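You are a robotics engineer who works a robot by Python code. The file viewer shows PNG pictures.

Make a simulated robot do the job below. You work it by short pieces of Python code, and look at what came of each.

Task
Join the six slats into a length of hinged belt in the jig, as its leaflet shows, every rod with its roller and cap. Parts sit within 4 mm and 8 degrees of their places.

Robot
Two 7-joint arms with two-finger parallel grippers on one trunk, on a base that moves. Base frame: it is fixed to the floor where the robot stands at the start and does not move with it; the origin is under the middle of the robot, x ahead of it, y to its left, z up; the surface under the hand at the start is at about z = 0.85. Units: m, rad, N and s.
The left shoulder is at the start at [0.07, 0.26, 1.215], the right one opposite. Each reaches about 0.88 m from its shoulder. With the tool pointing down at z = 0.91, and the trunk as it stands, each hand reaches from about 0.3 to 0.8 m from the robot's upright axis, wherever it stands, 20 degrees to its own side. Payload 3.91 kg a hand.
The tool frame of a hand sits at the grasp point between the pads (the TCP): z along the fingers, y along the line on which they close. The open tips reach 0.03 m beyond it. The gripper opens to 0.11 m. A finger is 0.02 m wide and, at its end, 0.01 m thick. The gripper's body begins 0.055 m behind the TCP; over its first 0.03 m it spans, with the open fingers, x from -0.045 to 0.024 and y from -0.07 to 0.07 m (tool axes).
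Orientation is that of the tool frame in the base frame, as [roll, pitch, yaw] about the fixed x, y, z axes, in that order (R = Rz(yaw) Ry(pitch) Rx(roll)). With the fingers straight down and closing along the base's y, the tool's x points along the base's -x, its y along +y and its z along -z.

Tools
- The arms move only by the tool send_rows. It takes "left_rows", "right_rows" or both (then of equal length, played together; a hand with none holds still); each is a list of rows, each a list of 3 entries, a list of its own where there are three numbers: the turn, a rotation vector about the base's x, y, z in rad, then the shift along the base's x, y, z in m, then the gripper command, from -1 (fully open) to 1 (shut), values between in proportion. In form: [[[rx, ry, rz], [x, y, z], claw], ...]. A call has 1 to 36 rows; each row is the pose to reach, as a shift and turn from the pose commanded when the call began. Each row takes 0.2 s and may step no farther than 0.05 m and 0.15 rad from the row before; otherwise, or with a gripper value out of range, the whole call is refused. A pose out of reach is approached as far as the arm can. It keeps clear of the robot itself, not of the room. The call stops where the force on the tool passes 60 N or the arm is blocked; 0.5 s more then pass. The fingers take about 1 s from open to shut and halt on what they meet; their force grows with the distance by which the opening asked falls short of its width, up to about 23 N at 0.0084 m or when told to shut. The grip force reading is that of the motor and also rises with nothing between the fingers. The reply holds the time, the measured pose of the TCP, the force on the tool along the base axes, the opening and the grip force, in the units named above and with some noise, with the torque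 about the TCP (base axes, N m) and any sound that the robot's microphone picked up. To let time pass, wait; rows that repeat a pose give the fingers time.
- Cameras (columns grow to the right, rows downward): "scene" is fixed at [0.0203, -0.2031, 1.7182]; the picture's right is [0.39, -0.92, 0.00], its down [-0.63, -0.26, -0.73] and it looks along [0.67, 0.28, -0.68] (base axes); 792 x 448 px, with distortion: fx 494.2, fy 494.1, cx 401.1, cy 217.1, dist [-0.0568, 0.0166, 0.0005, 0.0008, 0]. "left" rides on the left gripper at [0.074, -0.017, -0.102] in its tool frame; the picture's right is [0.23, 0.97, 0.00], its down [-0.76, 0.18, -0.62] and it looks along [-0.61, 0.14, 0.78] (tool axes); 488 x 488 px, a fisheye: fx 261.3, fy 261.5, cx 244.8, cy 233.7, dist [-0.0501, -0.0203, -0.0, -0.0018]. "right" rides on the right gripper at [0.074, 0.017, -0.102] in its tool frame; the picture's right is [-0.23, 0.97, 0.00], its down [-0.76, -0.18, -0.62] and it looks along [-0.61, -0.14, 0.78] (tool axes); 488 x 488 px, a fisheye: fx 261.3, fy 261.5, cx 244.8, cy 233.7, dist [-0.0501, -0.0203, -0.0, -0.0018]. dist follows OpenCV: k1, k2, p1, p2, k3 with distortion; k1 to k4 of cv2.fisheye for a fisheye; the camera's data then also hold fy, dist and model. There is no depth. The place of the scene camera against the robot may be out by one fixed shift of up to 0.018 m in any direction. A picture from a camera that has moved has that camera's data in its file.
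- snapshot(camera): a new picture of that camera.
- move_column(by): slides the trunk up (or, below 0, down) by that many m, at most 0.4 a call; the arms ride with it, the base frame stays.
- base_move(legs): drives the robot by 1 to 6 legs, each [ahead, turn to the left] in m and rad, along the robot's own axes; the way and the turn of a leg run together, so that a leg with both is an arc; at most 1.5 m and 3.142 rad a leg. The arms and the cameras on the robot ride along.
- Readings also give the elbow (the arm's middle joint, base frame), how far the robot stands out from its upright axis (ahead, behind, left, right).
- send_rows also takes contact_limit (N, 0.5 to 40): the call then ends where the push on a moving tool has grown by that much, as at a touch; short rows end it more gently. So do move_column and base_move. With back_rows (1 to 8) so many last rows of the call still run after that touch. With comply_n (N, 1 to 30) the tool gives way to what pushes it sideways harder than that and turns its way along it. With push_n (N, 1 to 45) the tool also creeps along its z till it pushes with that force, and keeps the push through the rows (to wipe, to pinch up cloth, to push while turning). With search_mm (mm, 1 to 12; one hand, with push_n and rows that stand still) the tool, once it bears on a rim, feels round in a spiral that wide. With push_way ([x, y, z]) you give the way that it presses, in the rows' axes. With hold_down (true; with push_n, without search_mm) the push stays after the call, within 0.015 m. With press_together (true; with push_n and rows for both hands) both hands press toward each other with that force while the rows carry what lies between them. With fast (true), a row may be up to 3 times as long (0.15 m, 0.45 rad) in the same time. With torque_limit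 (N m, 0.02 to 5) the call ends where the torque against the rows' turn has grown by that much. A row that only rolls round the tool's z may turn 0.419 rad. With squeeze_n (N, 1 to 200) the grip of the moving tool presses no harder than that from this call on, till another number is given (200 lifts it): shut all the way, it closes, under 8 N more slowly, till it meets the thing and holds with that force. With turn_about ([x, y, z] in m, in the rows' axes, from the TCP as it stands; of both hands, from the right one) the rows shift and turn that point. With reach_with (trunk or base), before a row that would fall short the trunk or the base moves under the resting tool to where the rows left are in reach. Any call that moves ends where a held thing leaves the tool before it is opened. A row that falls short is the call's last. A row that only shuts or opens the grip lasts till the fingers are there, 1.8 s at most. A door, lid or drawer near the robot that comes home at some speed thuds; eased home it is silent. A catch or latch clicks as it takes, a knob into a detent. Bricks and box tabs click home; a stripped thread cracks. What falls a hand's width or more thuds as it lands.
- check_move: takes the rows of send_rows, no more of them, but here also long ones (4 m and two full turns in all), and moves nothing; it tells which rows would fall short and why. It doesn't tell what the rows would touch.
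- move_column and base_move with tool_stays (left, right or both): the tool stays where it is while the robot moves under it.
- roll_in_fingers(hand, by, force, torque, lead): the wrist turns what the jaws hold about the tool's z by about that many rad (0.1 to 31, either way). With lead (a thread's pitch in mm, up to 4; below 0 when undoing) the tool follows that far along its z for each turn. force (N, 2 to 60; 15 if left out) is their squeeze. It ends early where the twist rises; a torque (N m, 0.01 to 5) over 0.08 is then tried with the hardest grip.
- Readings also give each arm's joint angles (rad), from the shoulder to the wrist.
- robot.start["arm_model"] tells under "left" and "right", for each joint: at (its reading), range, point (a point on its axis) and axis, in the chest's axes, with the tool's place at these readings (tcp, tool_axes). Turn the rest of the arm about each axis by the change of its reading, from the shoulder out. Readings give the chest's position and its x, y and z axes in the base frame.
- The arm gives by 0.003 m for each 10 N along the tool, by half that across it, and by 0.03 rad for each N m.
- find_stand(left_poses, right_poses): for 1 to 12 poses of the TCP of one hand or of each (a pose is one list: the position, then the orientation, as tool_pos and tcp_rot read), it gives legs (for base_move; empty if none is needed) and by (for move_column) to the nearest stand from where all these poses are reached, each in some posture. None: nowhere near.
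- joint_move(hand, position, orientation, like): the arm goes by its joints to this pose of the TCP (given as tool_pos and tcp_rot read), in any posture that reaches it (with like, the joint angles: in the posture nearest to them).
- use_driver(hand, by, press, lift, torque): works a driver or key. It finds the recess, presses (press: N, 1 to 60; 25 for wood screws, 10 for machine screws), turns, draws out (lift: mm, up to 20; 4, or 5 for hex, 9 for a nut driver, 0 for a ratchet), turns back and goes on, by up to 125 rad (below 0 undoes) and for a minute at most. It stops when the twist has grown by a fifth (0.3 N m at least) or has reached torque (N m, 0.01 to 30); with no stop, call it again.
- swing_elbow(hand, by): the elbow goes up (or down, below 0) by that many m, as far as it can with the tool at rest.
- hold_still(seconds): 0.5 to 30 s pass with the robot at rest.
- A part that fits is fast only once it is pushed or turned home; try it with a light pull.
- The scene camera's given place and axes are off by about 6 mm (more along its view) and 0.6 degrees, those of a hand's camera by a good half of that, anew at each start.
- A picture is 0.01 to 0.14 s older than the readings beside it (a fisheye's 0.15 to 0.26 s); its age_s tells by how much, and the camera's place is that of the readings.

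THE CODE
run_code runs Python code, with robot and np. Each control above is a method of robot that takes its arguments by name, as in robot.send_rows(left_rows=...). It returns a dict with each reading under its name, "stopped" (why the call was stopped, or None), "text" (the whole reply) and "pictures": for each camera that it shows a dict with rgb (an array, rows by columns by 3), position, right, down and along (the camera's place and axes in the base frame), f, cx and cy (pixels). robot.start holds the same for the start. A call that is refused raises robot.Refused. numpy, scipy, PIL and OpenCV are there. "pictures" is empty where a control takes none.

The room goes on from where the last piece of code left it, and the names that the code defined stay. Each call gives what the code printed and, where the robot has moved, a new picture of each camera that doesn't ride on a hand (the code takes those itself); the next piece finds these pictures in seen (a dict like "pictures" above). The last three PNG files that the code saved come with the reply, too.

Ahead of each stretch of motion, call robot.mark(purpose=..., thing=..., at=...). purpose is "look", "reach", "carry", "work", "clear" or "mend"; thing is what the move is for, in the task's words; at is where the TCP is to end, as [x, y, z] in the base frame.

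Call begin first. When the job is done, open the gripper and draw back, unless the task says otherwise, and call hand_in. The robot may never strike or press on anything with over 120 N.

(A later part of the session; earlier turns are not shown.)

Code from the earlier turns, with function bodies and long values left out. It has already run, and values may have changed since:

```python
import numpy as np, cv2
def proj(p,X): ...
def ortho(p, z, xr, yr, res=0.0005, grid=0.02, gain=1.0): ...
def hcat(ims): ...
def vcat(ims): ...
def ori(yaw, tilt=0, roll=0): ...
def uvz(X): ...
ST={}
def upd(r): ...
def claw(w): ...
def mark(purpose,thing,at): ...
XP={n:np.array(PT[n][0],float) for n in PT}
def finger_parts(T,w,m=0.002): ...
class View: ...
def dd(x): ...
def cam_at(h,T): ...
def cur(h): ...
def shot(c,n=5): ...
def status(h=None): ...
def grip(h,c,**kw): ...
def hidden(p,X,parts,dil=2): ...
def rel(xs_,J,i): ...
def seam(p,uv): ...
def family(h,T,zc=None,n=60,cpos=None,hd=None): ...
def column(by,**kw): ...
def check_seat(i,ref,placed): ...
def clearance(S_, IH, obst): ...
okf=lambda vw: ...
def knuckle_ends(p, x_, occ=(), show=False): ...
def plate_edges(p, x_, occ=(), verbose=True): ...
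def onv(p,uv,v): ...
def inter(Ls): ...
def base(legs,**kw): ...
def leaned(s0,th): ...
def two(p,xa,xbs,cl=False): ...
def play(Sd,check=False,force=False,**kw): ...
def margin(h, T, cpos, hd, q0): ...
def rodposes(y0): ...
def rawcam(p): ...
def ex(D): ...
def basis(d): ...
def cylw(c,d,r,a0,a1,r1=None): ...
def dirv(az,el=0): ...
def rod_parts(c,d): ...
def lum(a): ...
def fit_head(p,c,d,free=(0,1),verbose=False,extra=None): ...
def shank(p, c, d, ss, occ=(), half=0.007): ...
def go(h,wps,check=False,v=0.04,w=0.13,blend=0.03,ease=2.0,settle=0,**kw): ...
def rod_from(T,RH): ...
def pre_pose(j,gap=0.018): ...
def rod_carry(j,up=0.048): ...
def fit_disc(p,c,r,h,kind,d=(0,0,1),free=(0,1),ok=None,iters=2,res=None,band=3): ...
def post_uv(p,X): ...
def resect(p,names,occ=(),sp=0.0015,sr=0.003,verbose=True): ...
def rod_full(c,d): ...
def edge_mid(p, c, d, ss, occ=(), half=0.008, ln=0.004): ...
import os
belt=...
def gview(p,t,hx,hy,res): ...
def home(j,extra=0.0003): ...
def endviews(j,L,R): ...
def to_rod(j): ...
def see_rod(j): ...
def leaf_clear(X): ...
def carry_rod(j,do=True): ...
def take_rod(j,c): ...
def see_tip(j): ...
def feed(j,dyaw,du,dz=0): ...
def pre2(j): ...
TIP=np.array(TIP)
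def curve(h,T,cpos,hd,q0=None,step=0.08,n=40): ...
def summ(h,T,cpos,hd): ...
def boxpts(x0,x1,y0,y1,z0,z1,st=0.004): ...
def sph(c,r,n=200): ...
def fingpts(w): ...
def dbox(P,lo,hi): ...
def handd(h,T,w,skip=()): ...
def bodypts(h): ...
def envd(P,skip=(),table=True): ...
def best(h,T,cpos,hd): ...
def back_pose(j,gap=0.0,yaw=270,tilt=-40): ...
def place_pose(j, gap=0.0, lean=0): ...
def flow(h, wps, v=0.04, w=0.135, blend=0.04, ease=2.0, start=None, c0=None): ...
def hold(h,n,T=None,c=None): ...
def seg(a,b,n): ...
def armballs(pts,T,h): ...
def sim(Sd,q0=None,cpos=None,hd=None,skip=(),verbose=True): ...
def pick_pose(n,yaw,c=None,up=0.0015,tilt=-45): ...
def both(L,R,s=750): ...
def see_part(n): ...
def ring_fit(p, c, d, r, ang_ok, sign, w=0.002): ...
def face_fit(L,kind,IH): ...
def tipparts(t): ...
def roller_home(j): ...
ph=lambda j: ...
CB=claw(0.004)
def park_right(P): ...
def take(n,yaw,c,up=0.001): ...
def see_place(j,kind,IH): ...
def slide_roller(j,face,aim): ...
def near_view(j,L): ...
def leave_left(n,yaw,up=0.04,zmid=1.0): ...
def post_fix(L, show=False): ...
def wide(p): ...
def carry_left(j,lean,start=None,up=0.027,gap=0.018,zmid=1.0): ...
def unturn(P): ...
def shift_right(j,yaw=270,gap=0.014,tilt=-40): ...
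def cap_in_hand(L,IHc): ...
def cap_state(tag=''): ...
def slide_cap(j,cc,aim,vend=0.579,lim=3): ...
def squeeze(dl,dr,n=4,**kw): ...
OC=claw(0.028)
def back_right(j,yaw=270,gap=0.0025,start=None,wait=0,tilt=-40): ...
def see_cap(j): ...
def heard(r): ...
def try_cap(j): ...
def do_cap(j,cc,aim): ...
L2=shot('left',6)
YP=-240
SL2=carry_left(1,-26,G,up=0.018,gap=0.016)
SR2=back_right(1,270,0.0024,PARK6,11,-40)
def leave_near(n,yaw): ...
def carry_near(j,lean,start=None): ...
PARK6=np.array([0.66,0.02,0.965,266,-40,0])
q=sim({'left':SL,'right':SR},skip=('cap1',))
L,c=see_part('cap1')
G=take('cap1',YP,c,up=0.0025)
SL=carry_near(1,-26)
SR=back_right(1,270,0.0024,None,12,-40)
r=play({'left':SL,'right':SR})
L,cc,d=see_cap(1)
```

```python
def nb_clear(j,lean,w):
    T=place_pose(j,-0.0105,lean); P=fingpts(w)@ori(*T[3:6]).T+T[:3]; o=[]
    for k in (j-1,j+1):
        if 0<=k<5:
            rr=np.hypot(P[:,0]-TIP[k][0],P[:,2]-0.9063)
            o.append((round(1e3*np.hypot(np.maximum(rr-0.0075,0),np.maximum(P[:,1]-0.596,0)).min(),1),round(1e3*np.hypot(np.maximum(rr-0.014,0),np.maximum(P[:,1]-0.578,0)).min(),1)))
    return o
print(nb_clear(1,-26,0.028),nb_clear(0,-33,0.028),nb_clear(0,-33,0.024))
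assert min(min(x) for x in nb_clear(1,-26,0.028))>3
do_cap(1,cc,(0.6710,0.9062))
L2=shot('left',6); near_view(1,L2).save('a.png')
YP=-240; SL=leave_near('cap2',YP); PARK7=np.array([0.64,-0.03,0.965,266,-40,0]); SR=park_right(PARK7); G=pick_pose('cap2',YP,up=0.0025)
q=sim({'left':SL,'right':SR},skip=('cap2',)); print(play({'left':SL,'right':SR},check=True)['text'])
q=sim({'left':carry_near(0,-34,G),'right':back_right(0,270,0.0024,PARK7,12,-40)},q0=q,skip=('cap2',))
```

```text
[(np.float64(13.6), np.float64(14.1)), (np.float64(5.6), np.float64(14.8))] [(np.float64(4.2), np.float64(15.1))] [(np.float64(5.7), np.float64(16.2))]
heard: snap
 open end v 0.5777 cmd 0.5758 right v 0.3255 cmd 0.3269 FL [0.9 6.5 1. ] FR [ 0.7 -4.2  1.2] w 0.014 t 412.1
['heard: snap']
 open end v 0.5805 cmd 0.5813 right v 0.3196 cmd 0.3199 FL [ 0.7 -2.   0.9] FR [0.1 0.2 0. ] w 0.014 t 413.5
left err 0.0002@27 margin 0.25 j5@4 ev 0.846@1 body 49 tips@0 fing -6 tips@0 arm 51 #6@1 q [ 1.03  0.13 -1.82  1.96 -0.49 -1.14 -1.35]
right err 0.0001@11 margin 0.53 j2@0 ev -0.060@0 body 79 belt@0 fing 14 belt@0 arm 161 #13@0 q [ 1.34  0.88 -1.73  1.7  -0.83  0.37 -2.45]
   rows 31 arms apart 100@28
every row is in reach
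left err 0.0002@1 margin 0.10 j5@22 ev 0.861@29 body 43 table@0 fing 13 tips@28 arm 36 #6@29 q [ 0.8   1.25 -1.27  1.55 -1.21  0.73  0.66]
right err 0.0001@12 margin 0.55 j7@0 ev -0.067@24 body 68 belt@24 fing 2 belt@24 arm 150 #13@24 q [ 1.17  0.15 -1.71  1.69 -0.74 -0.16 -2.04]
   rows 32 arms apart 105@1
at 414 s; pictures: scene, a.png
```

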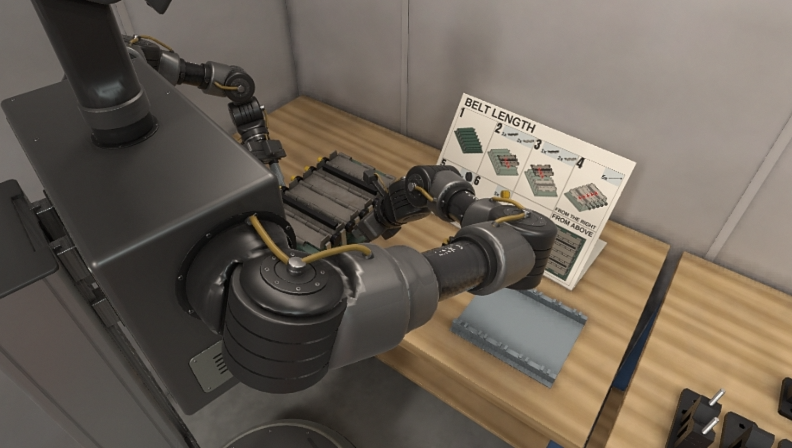

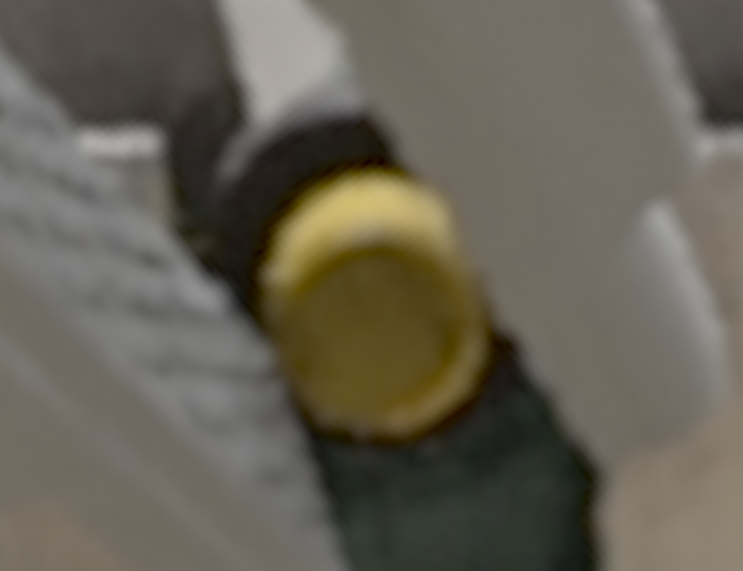

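```python
print(ST['left_grip_width'])
mark('reach','cap',G)
r=play({'left':SL,'right':SR}); assert not r['stopped']; status()
L,c=see_part('cap2'); os.rename('a.png','c.png'); assert np.linalg.norm(c-XP['cap2'])<0.004
G=take('cap2',YP,c,up=0.0025)
SL=carry_near(0,-33); SR=back_right(0,270,0.0022,None,12,-40); sim({'left':SL,'right':SR})
mark('carry','cap',place_pose(0,-0.01,-33))
r=play({'left':SL,'right':SR}); status()
L,cc,d=see_cap(0)
```

```text
0.028
left [   0.567     0.1238    0.9197 -240.0194  -44.9093   -0.1333] dev [0.2 0.2 0.4] [-0.04  0.18 -0.27] w 0.028 ff 0.0 F [-0.3 -0.2 -0.8] T [ 0.01  0.01 -0.02] 
   q [ 1.03  0.12 -1.81  1.97 -0.53 -1.15 -1.32] elbow [0.655 0.494 1.12 ]
right [  0.6406  -0.0304   0.9651 265.9914 -39.936    0.035 ] dev [ 1.2 -0.8  0.3] [-0.02  0.13  0.07] w 0.0048 ff 0.1 F [-0.9  0.5 -0.2] T [ 0.    0.   -0.03] 
   q [ 1.34  0.89 -1.72  1.71 -0.83  0.36 -2.45] elbow [ 0.418 -0.289  1.256]
   t 420.4 stopped None chest [0.216 0.304 1.32 ] out [0.56, 0.284, 0.346, 0.61]
cap2 [0.5741 0.1103 0.8575] d [-0.1 -0.9  0.1]
F before [ 1.2  0.7 -0.3] w 0.0135 24.0 [-0.4 -0.4  0.2]
left err 0.0002@0 margin 0.11 j5@24 ev 0.863@29 body 43 table@0 fing 13 tips@28 arm 34 #6@29 q [ 0.78  1.27 -1.24  1.58 -1.2   0.72  0.67]
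right err 0.0001@12 margin 0.55 j7@0 ev -0.067@24 body 68 belt@24 fing 2 belt@24 arm 150 #13@24 q [ 1.17  0.15 -1.7   1.69 -0.74 -0.17 -2.03]
   rows 32 arms apart 105@1
left [  0.6295   0.6348   0.9367 -89.9267  44.9125 -32.8587] dev [-0.2 -0.8  0.5] [ 0.15 -0.18  0.28] w 0.0135 ff 23.2 F [-0.4  0.6 -1. ] T [0.   0.   0.02] 
   q [ 0.89  1.27 -1.4   1.59 -1.12  0.74  0.7 ] elbow [0.52  0.863 1.237]
right [  0.6204   0.3268   0.9231 269.9502 -39.986    0.0625] dev [ 0.2 -1.1  0. ] [-0.1   0.03  0.12] w 0.0048 ff 0.1 F [-0.3 -3.3  0.3] T [-0.04  0.01 -0.01] 
   q [ 1.16  0.16 -1.7   1.7  -0.74 -0.17 -2.03] elbow [ 0.56  -0.068  1.168]
   t 429.3 stopped None chest [0.215 0.304 1.323] out [0.499, 0.284, 0.677, 0.346]
cap shift in hand [ 0.2  -0.57]
cap [0.6217 0.6119 0.9243] [ 0.0005 -1.     -0.0013]
camera shift [-0.37 -0.96  0.  ] 17 {'u0': np.float64(1.1), 'u1': np.float64(0.4), 'u2': np.float64(0.2), 'u3': np.float64(-0.3)}
at 429 s; pictures: scene, c.png, a.png, b.png
```

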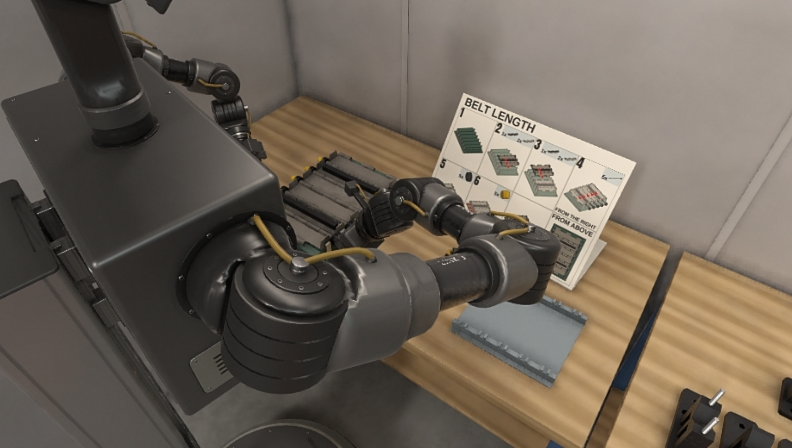

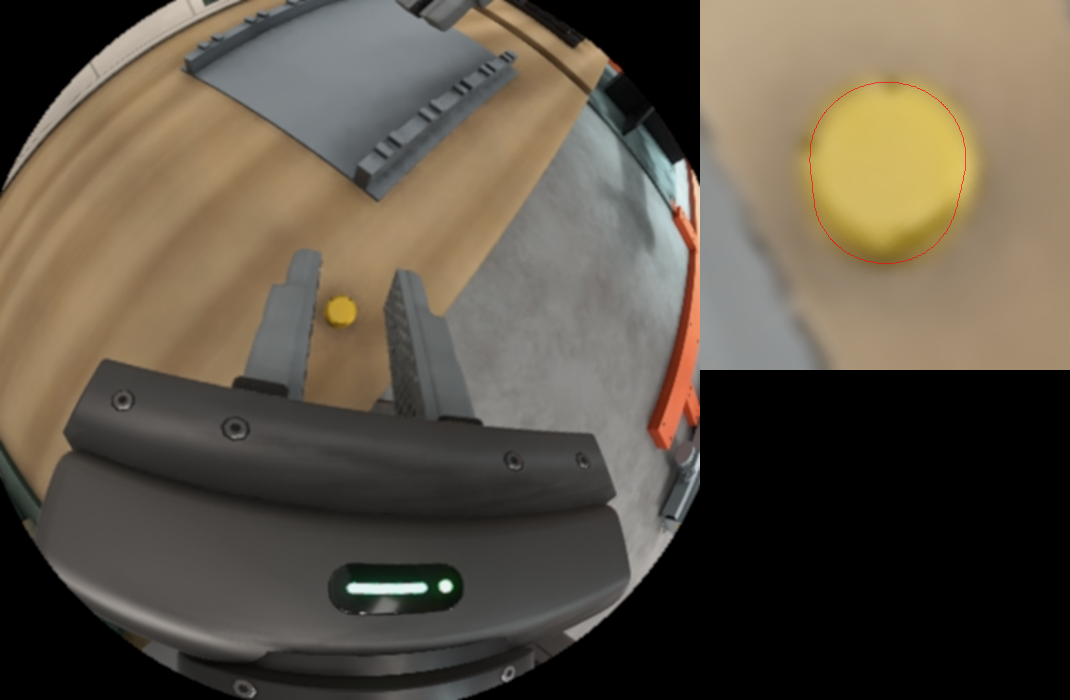

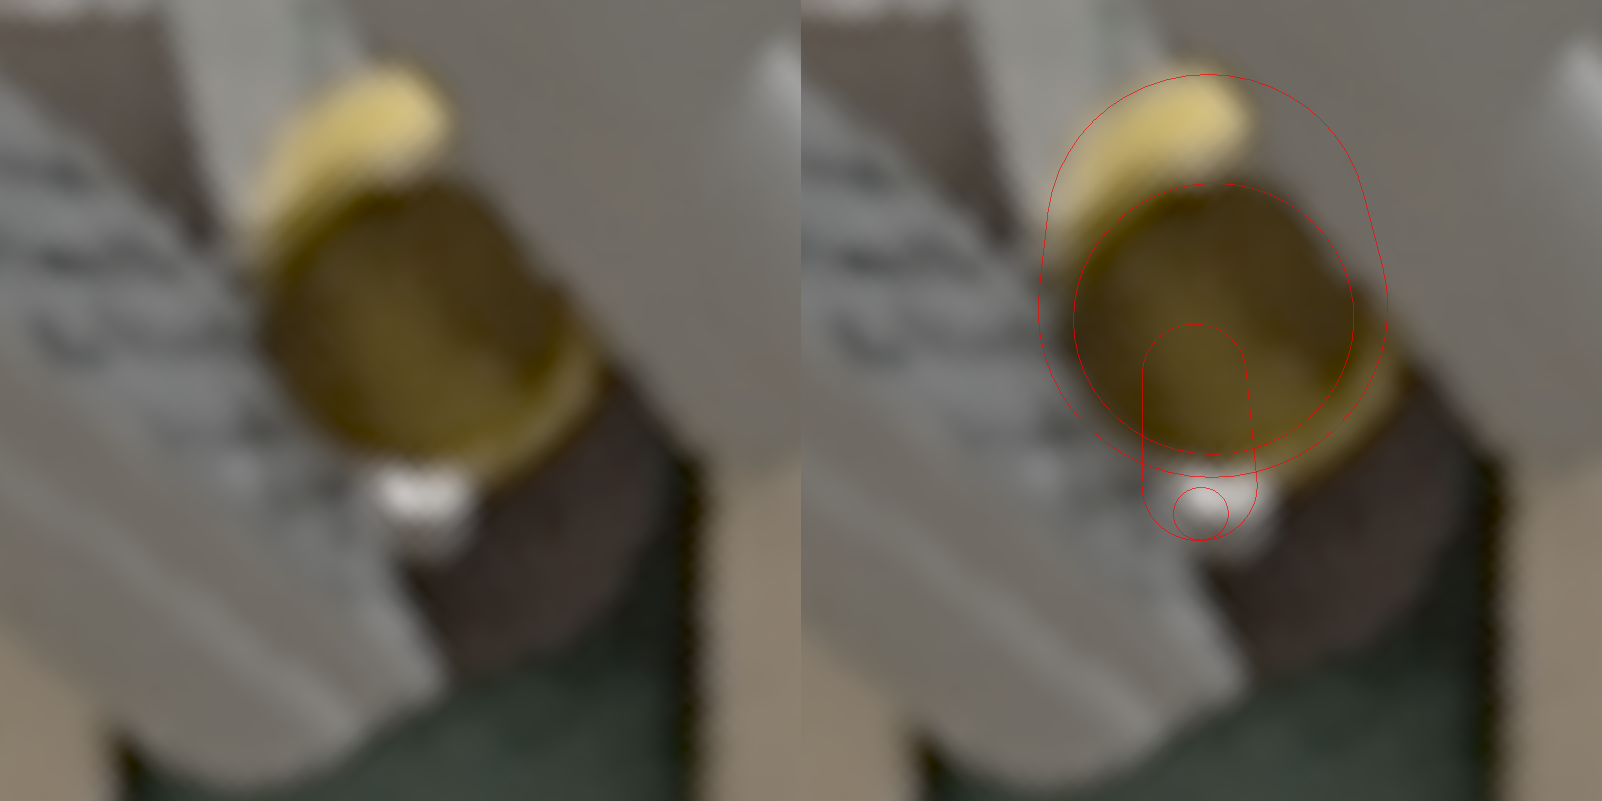

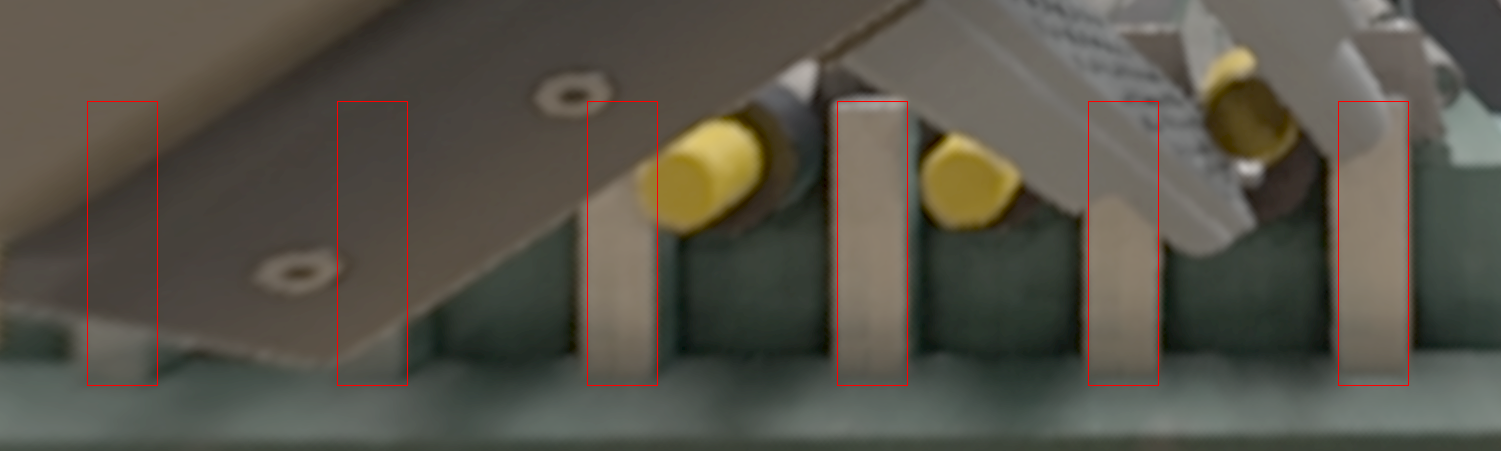

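```python
OC=claw(0.024)
do_cap(0,cc,(0.6214,0.9060)); status()
# way back: both hands up and away, opening; the left one ends where its camera looks down on the belt
T=cur('left'); a=T[:3]+[0,0.014,0]-0.016*ori(*T[3:6])[:,2]
EL=np.array([0.715,0.60,1.09,-90,15,0]); SL=flow('left',[(*a,0,OC,0.02),(0.68,0.63,1.0,0.45,-0.3),(EL,-1,0.03)],blend=0.06)
Tr=cur('right'); ER=np.array([0.69,0.27,1.07,270,-25,0]); SR=flow('right',[(Tr[0],Tr[1]-0.02,Tr[2]+0.02,0.03,CB,0.025),(ER,-1,0.03)],blend=0.04)
sim({'left':SL,'right':SR}); print(play({'left':SL,'right':SR},check=True)['text'])
for h,E in(('left',EL),('right',ER)):
    p=cam_at(h,E); pts=np.array([[u,v,0.906] for u in(0.57,0.87) for v in(0.356,0.6)]); print(h,np.round(p['position'],3),np.round(proj(p,pts)).tolist(),hidden(p,pts,finger_parts(E,0.11),1))
```

```text
heard: snap
 open end v 0.5786 cmd 0.5758 right v 0.3266 cmd 0.3268 FL [0.2 7.6 0.3] FR [ 0.1 -6.2  0. ] w 0.0135 t 432.7
['heard: snap']
 open end v 0.5807 cmd 0.5813 right v 0.3209 cmd 0.3198 FL [ 0.1 -3.7  0.3] FR [-0.3  0.1 -1. ] w 0.0135 t 434.0
left [  0.6292   0.6118   0.9184 -89.9267  44.9125 -32.8587] dev [-0.2  0.9  0.8] [-0.09  0.15  0.1 ] w 0.0239 ff 0.2 F [ 0.7 -0.1  1. ] T [0.01 0.01 0.01] 
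   q [ 0.85  1.23 -1.38  1.59 -1.07  0.7   0.74] elbow [0.526 0.857 1.222]
right [  0.6204   0.3198   0.9231 269.9502 -39.986    0.0625] dev [0.4 1.1 0.9] [ 0.09 -0.13  0.07] w 0.0048 ff 0.1 F [-0.4  0.5 -0.4] T [-0.02 -0.    0.02] 
   q [ 1.16  0.18 -1.7   1.7  -0.74 -0.17 -2.04] elbow [ 0.556 -0.075  1.171]
   t 434.9 stopped None chest [0.214 0.305 1.322] out [0.5, 0.284, 0.673, 0.353]
left err 0.0001@6 margin 0.10 j5@6 ev 0.868@3 body 45 tips@0 fing -6 tips@0 arm 29 #6@3 q [ 1.71  1.24 -1.64  2.08 -1.37  0.19  1.09]
right err 0.0002@1 margin 0.36 j5@8 ev -0.058@8 body 78 belt@0 fing 13 belt@0 arm 160 #13@0 q [ 1.57  0.11 -1.61  1.65 -1.11  0.11 -1.8 ]
   rows 9 arms apart 223@0
every row is in reach
Traceback (most recent call last):
  File "code149", line 9, in <module>
    p=cam_at(h,E); pts=np.array([[u,v,0.906] for u in(0.57,0.87) for v in(0.356,0.6)]); print(h,np.round(p['position'],3),np.round(proj(p,pts)).tolist(),hidden(p,pts,finger_parts(E,0.11),1))
                                                                                                                                                         ~~~~~~^^^^^^^^^^^^^^^^^^^^^^^^^^^^^^
KeyError: 'rgb'
at 435 s; pictures: scene
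```

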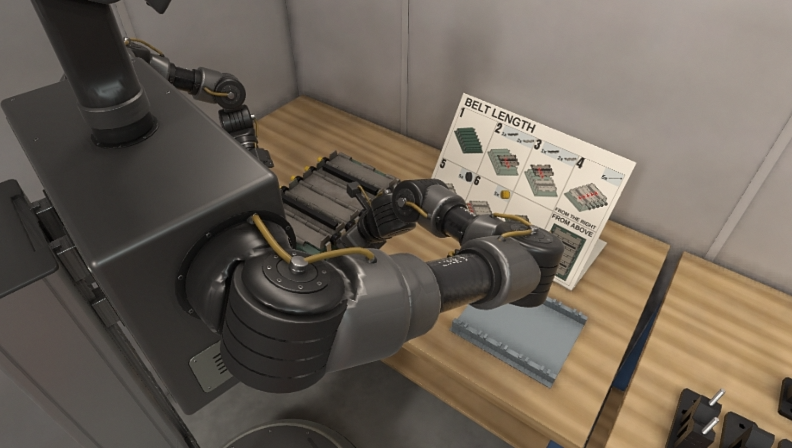

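```python
EL=np.array([0.725,0.59,1.10,-90,22,-8]); SL=flow('left',[(*a,0,OC,0.02),(0.69,0.62,1.0,0.4,0.0),(EL,-1,0.03)],blend=0.06)
ER=np.array([0.70,0.29,1.10,270,-40,0]); SR=flow('right',[(Tr[0],Tr[1]-0.012,Tr[2]+0.03,0.03,CB,0.025),(ER,-1,0.03)],blend=0.04)
sim({'left':SL,'right':SR})
mark('clear','belt',EL)
r=play({'left':SL,'right':SR}); upd(robot.hold_still(seconds=1.0)); status()
L=shot('left',10); R=shot('right',10); both(L,R,800).save('a.png')
hcat([ortho(p,0.908,(0.54,0.90),(0.33,0.62),res=0.00035,grid=0,gain=1.5) for p in(L,R)]).save('b.png')
```

```text
left err 0.0002@9 margin 0.10 j5@6 ev 0.860@2 body 45 tips@0 fing -7 tips@0 arm 37 #6@2 q [ 1.68  1.2  -1.61  1.92 -1.37  0.39  1.02]
right err 0.0001@8 margin 0.52 j5@8 ev -0.076@0 body 79 belt@0 fing 12 belt@0 arm 161 #13@0 q [ 1.5   0.2  -1.52  1.66 -0.95  0.16 -1.86]
   rows 10 arms apart 221@0
left [  0.7258   0.5906   1.0998 -90.0062  22.0861  -7.9951] dev [ 1.7  1.3 -0.3] [-0.01  0.17  0.01] w 0.11 ff 0.0 F [-0.8  0.2  0.1] T [-0.01 -0.04  0.02] 
   q [ 1.56  1.2  -1.51  1.91 -1.38  0.35  0.99] elbow [0.571 0.84  1.336]
right [  0.7003   0.2912   1.0999 269.9429 -40.0108   0.0881] dev [ 0.6  2.3 -0.1] [-0.11 -0.02  0.18] w 0.1096 ff 0.1 F [-0.2 -0.3 -0.2] T [-0.02  0.01  0.02] 
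   q [ 1.48  0.2  -1.53  1.66 -0.94  0.13 -1.88] elbow [ 0.586 -0.087  1.298]
   t 438.4 stopped None chest [0.214 0.303 1.337] out [0.556, 0.284, 0.673, 0.361]
at 438 s; pictures: scene, a.png, b.png
```

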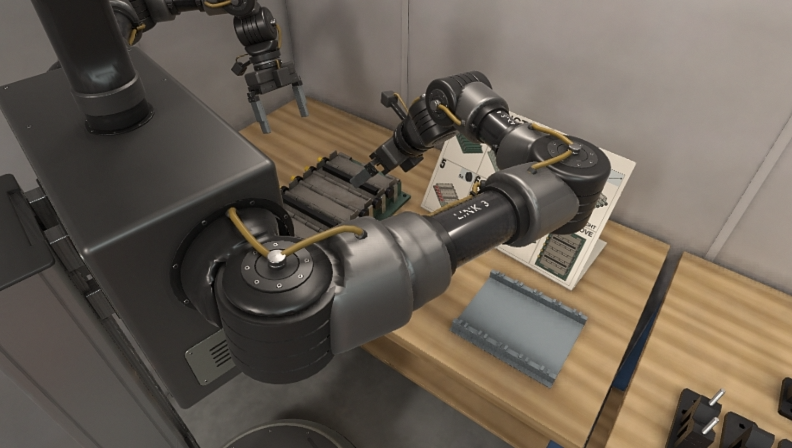

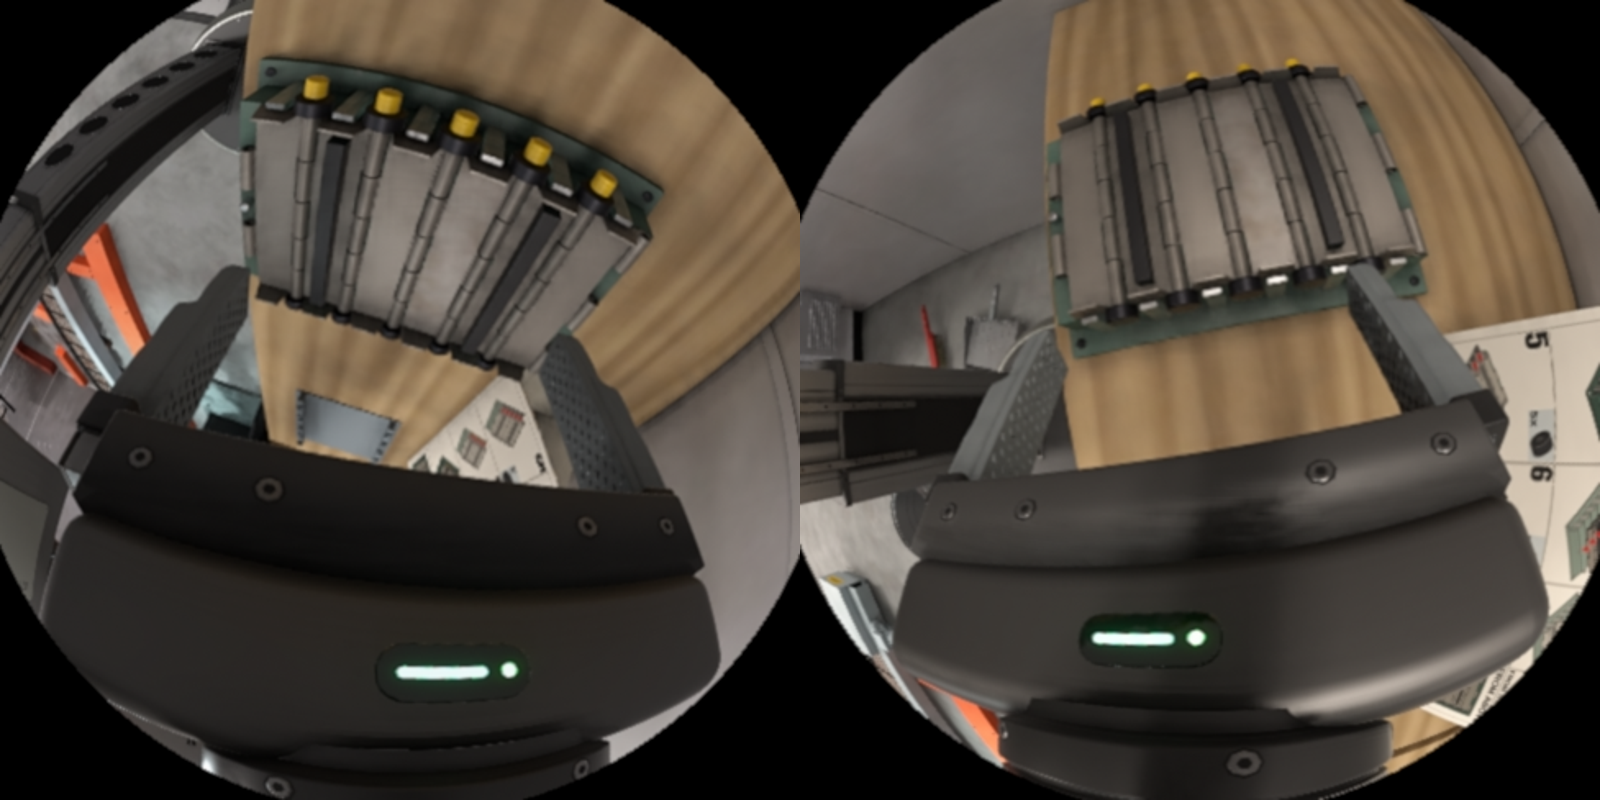

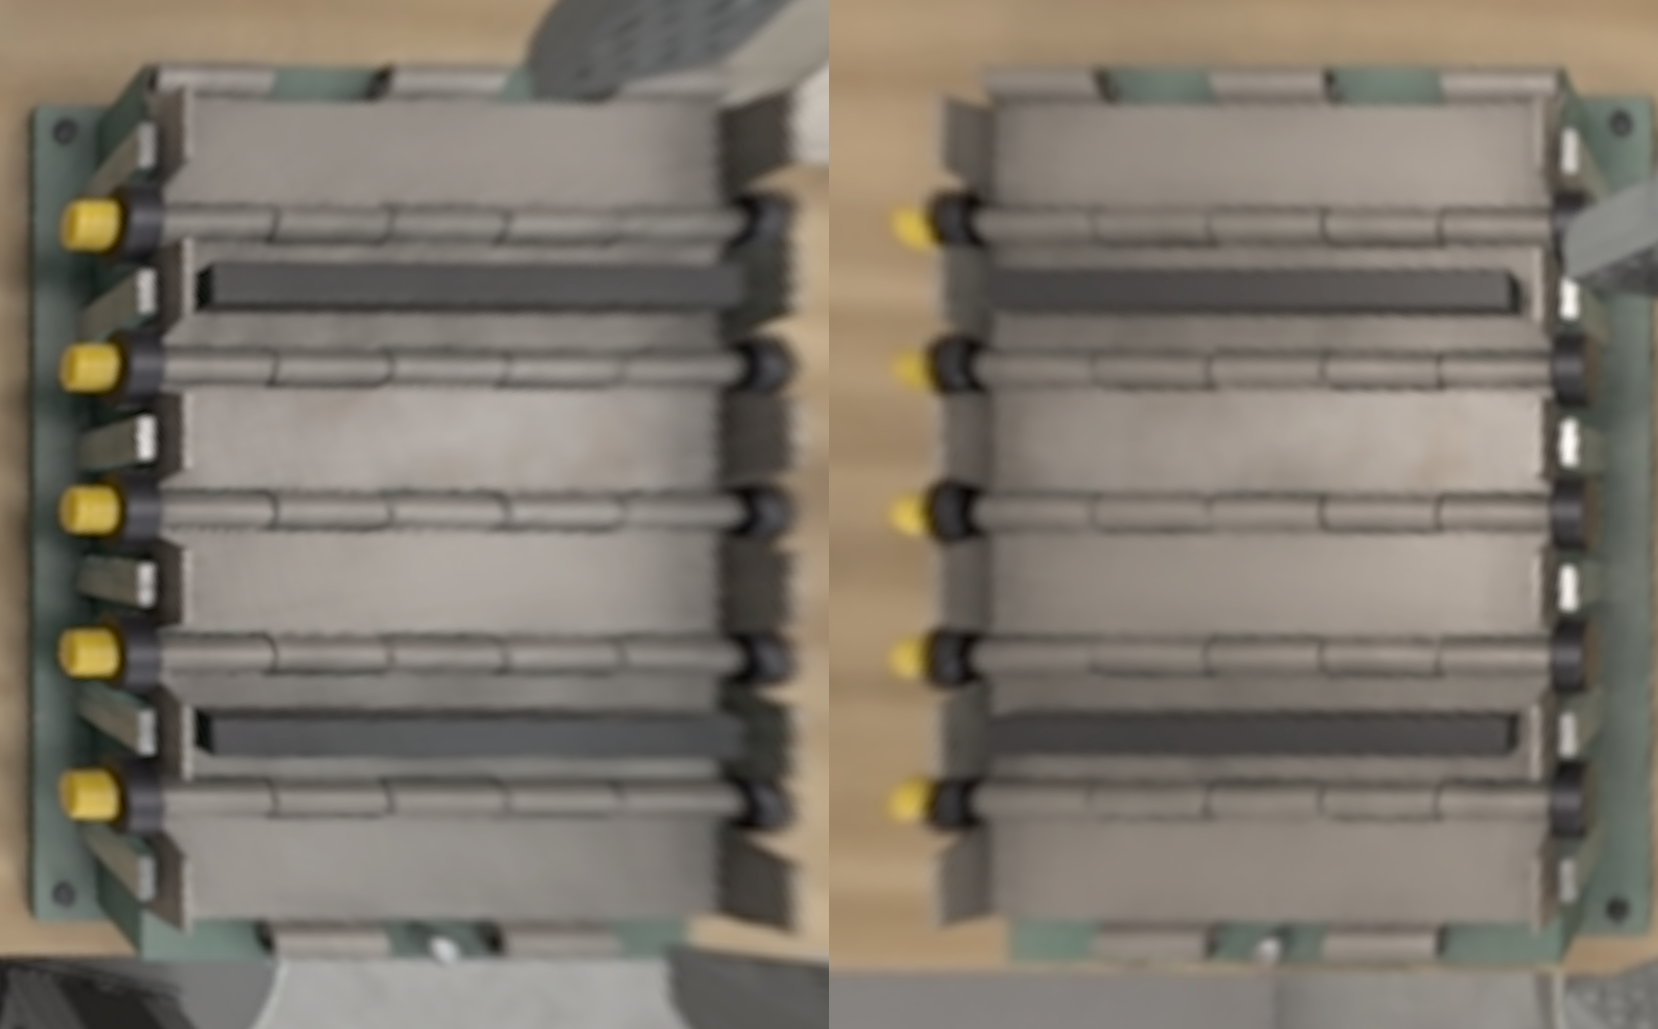

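```python
GL=['postL%d'%i for i in range(6)]+['scr2','scr4']
Lr=resect(L,GL,occ=finger_parts(L['tool'],L['w'])); Rr=resect(R,['postR%d'%i for i in range(6)]+['scr1','scr3'],occ=finger_parts(R['tool'],R['w']))
hu=[0.6201+0.05*j for j in range(5)]
for j in range(5):
    c0=np.array([hu[j],0.586,0.9065]); c,_=fit_disc(Lr,c0,0.0072,0.015,'y',d=(0,1,0)); print('cap',j+1,np.round(c,4),np.round((c-c0)*1e3,1))
nom=belt+[cylw(np.array([u,0.571,0.9065]),(0,1,0),0.0137,-0.005,0.005) for u in hu]+[cylw(np.array([u,0.361,0.9065]),(0,1,0),0.0137,-0.005,0.005) for u in hu]+[cylw(np.array([u,0.586,0.9065]),(0,1,0),0.0072,-0.0075,0.0075) for u in hu]
vcat([View(Lr,[0.72,0.55,0.91],0.16,0.06,0.0002,ax=(1,0,0)).show(nom,each=True,gain=1.6),View(Rr,[0.72,0.385,0.91],0.16,0.055,0.0002,ax=(1,0,0)).show(nom,each=True,gain=1.6)]).save('a.png')
```

```text
resect [-0.5 -0.4  0.3] [ 0.1  0.5 -0.4] {'postL0': 0.3, 'postL1': 0.4, 'postL2': 0.6, 'postL3': 0.3, 'postL4': 0.5, 'postL5': 0.4, 'scr2': 0.2, 'scr4': 3.4}
resect [0.2 0.4 0.1] [0.5 0.4 0. ] {'postR0': 0.1, 'postR1': 0.2, 'postR2': 0.2, 'postR3': 0.0, 'postR5': 0.1, 'scr1': 0.1}
cap 1 [0.6212 0.5865 0.9065] [1.1 0.5 0. ]
cap 2 [0.6698 0.5867 0.9065] [-0.3  0.7  0. ]
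cap 3 [0.7195 0.5866 0.9065] [-0.6  0.6  0. ]
cap 4 [0.7699 0.5867 0.9065] [-0.2  0.7  0. ]
cap 5 [0.8202 0.5865 0.9065] [0.1 0.5 0. ]
at 438 s; pictures: a.png
```

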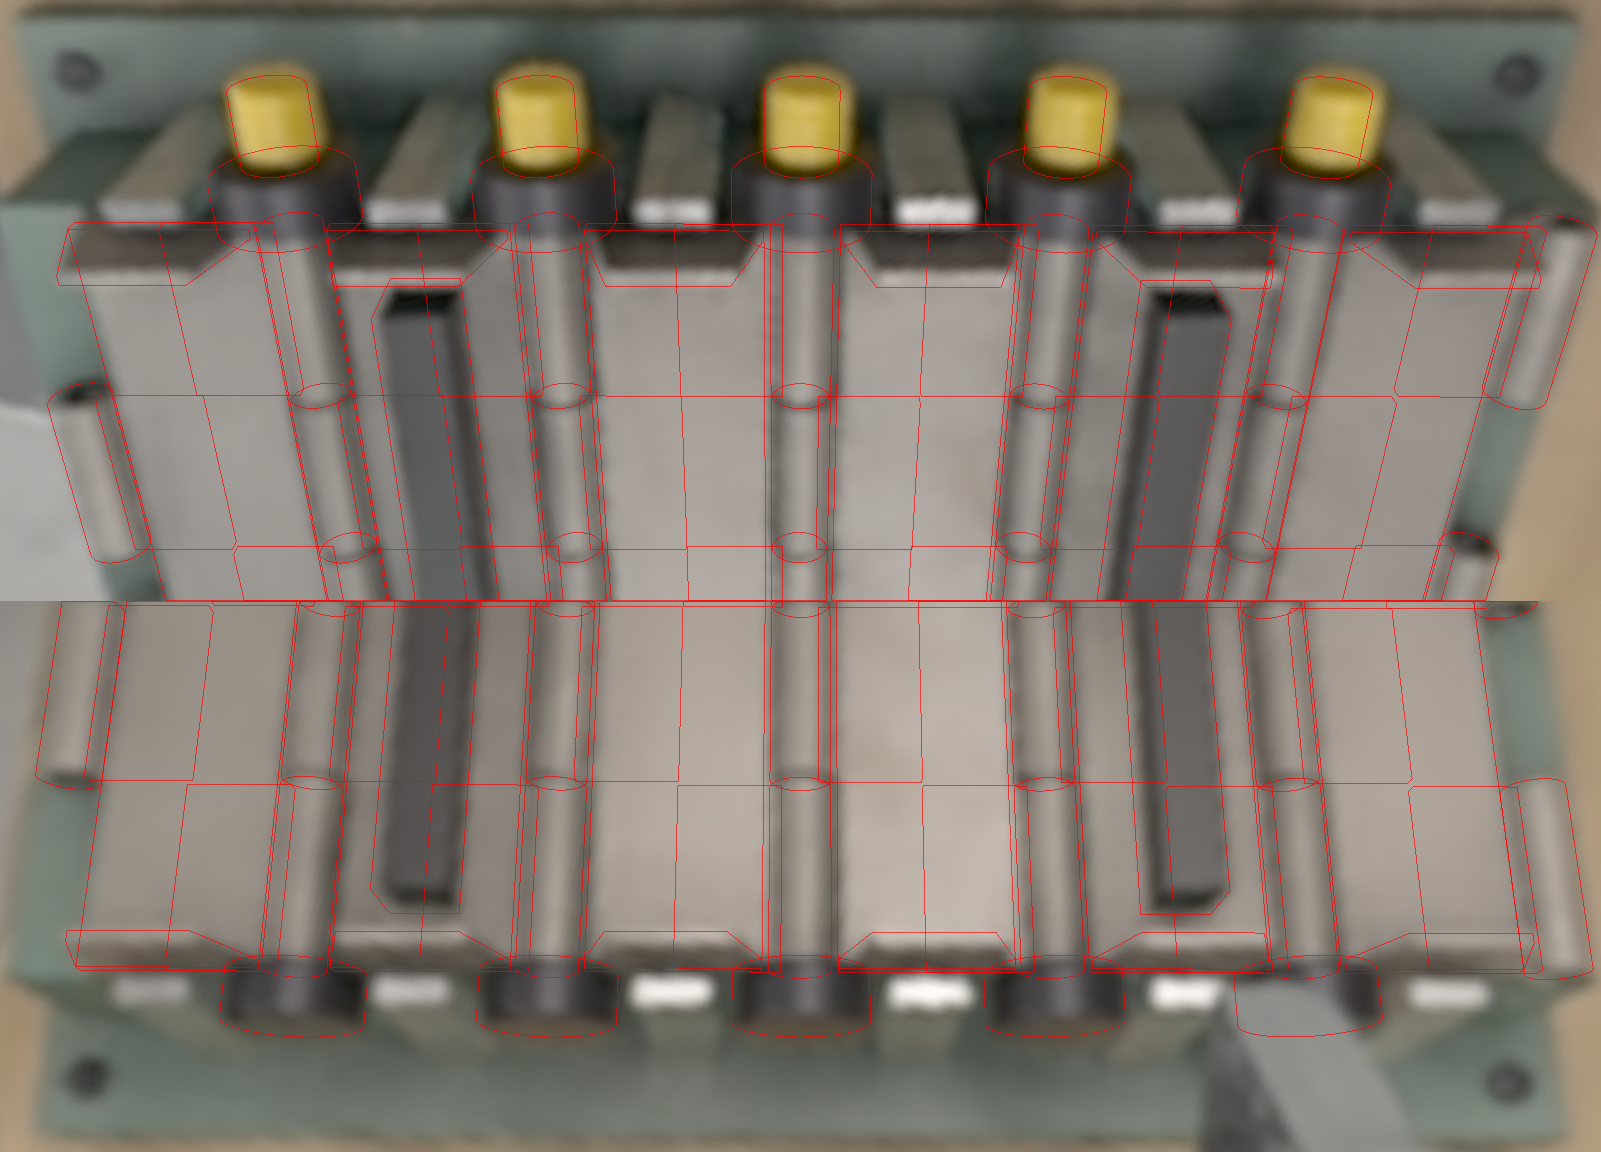

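Request:
hand_in()

```text
Handed in.
```

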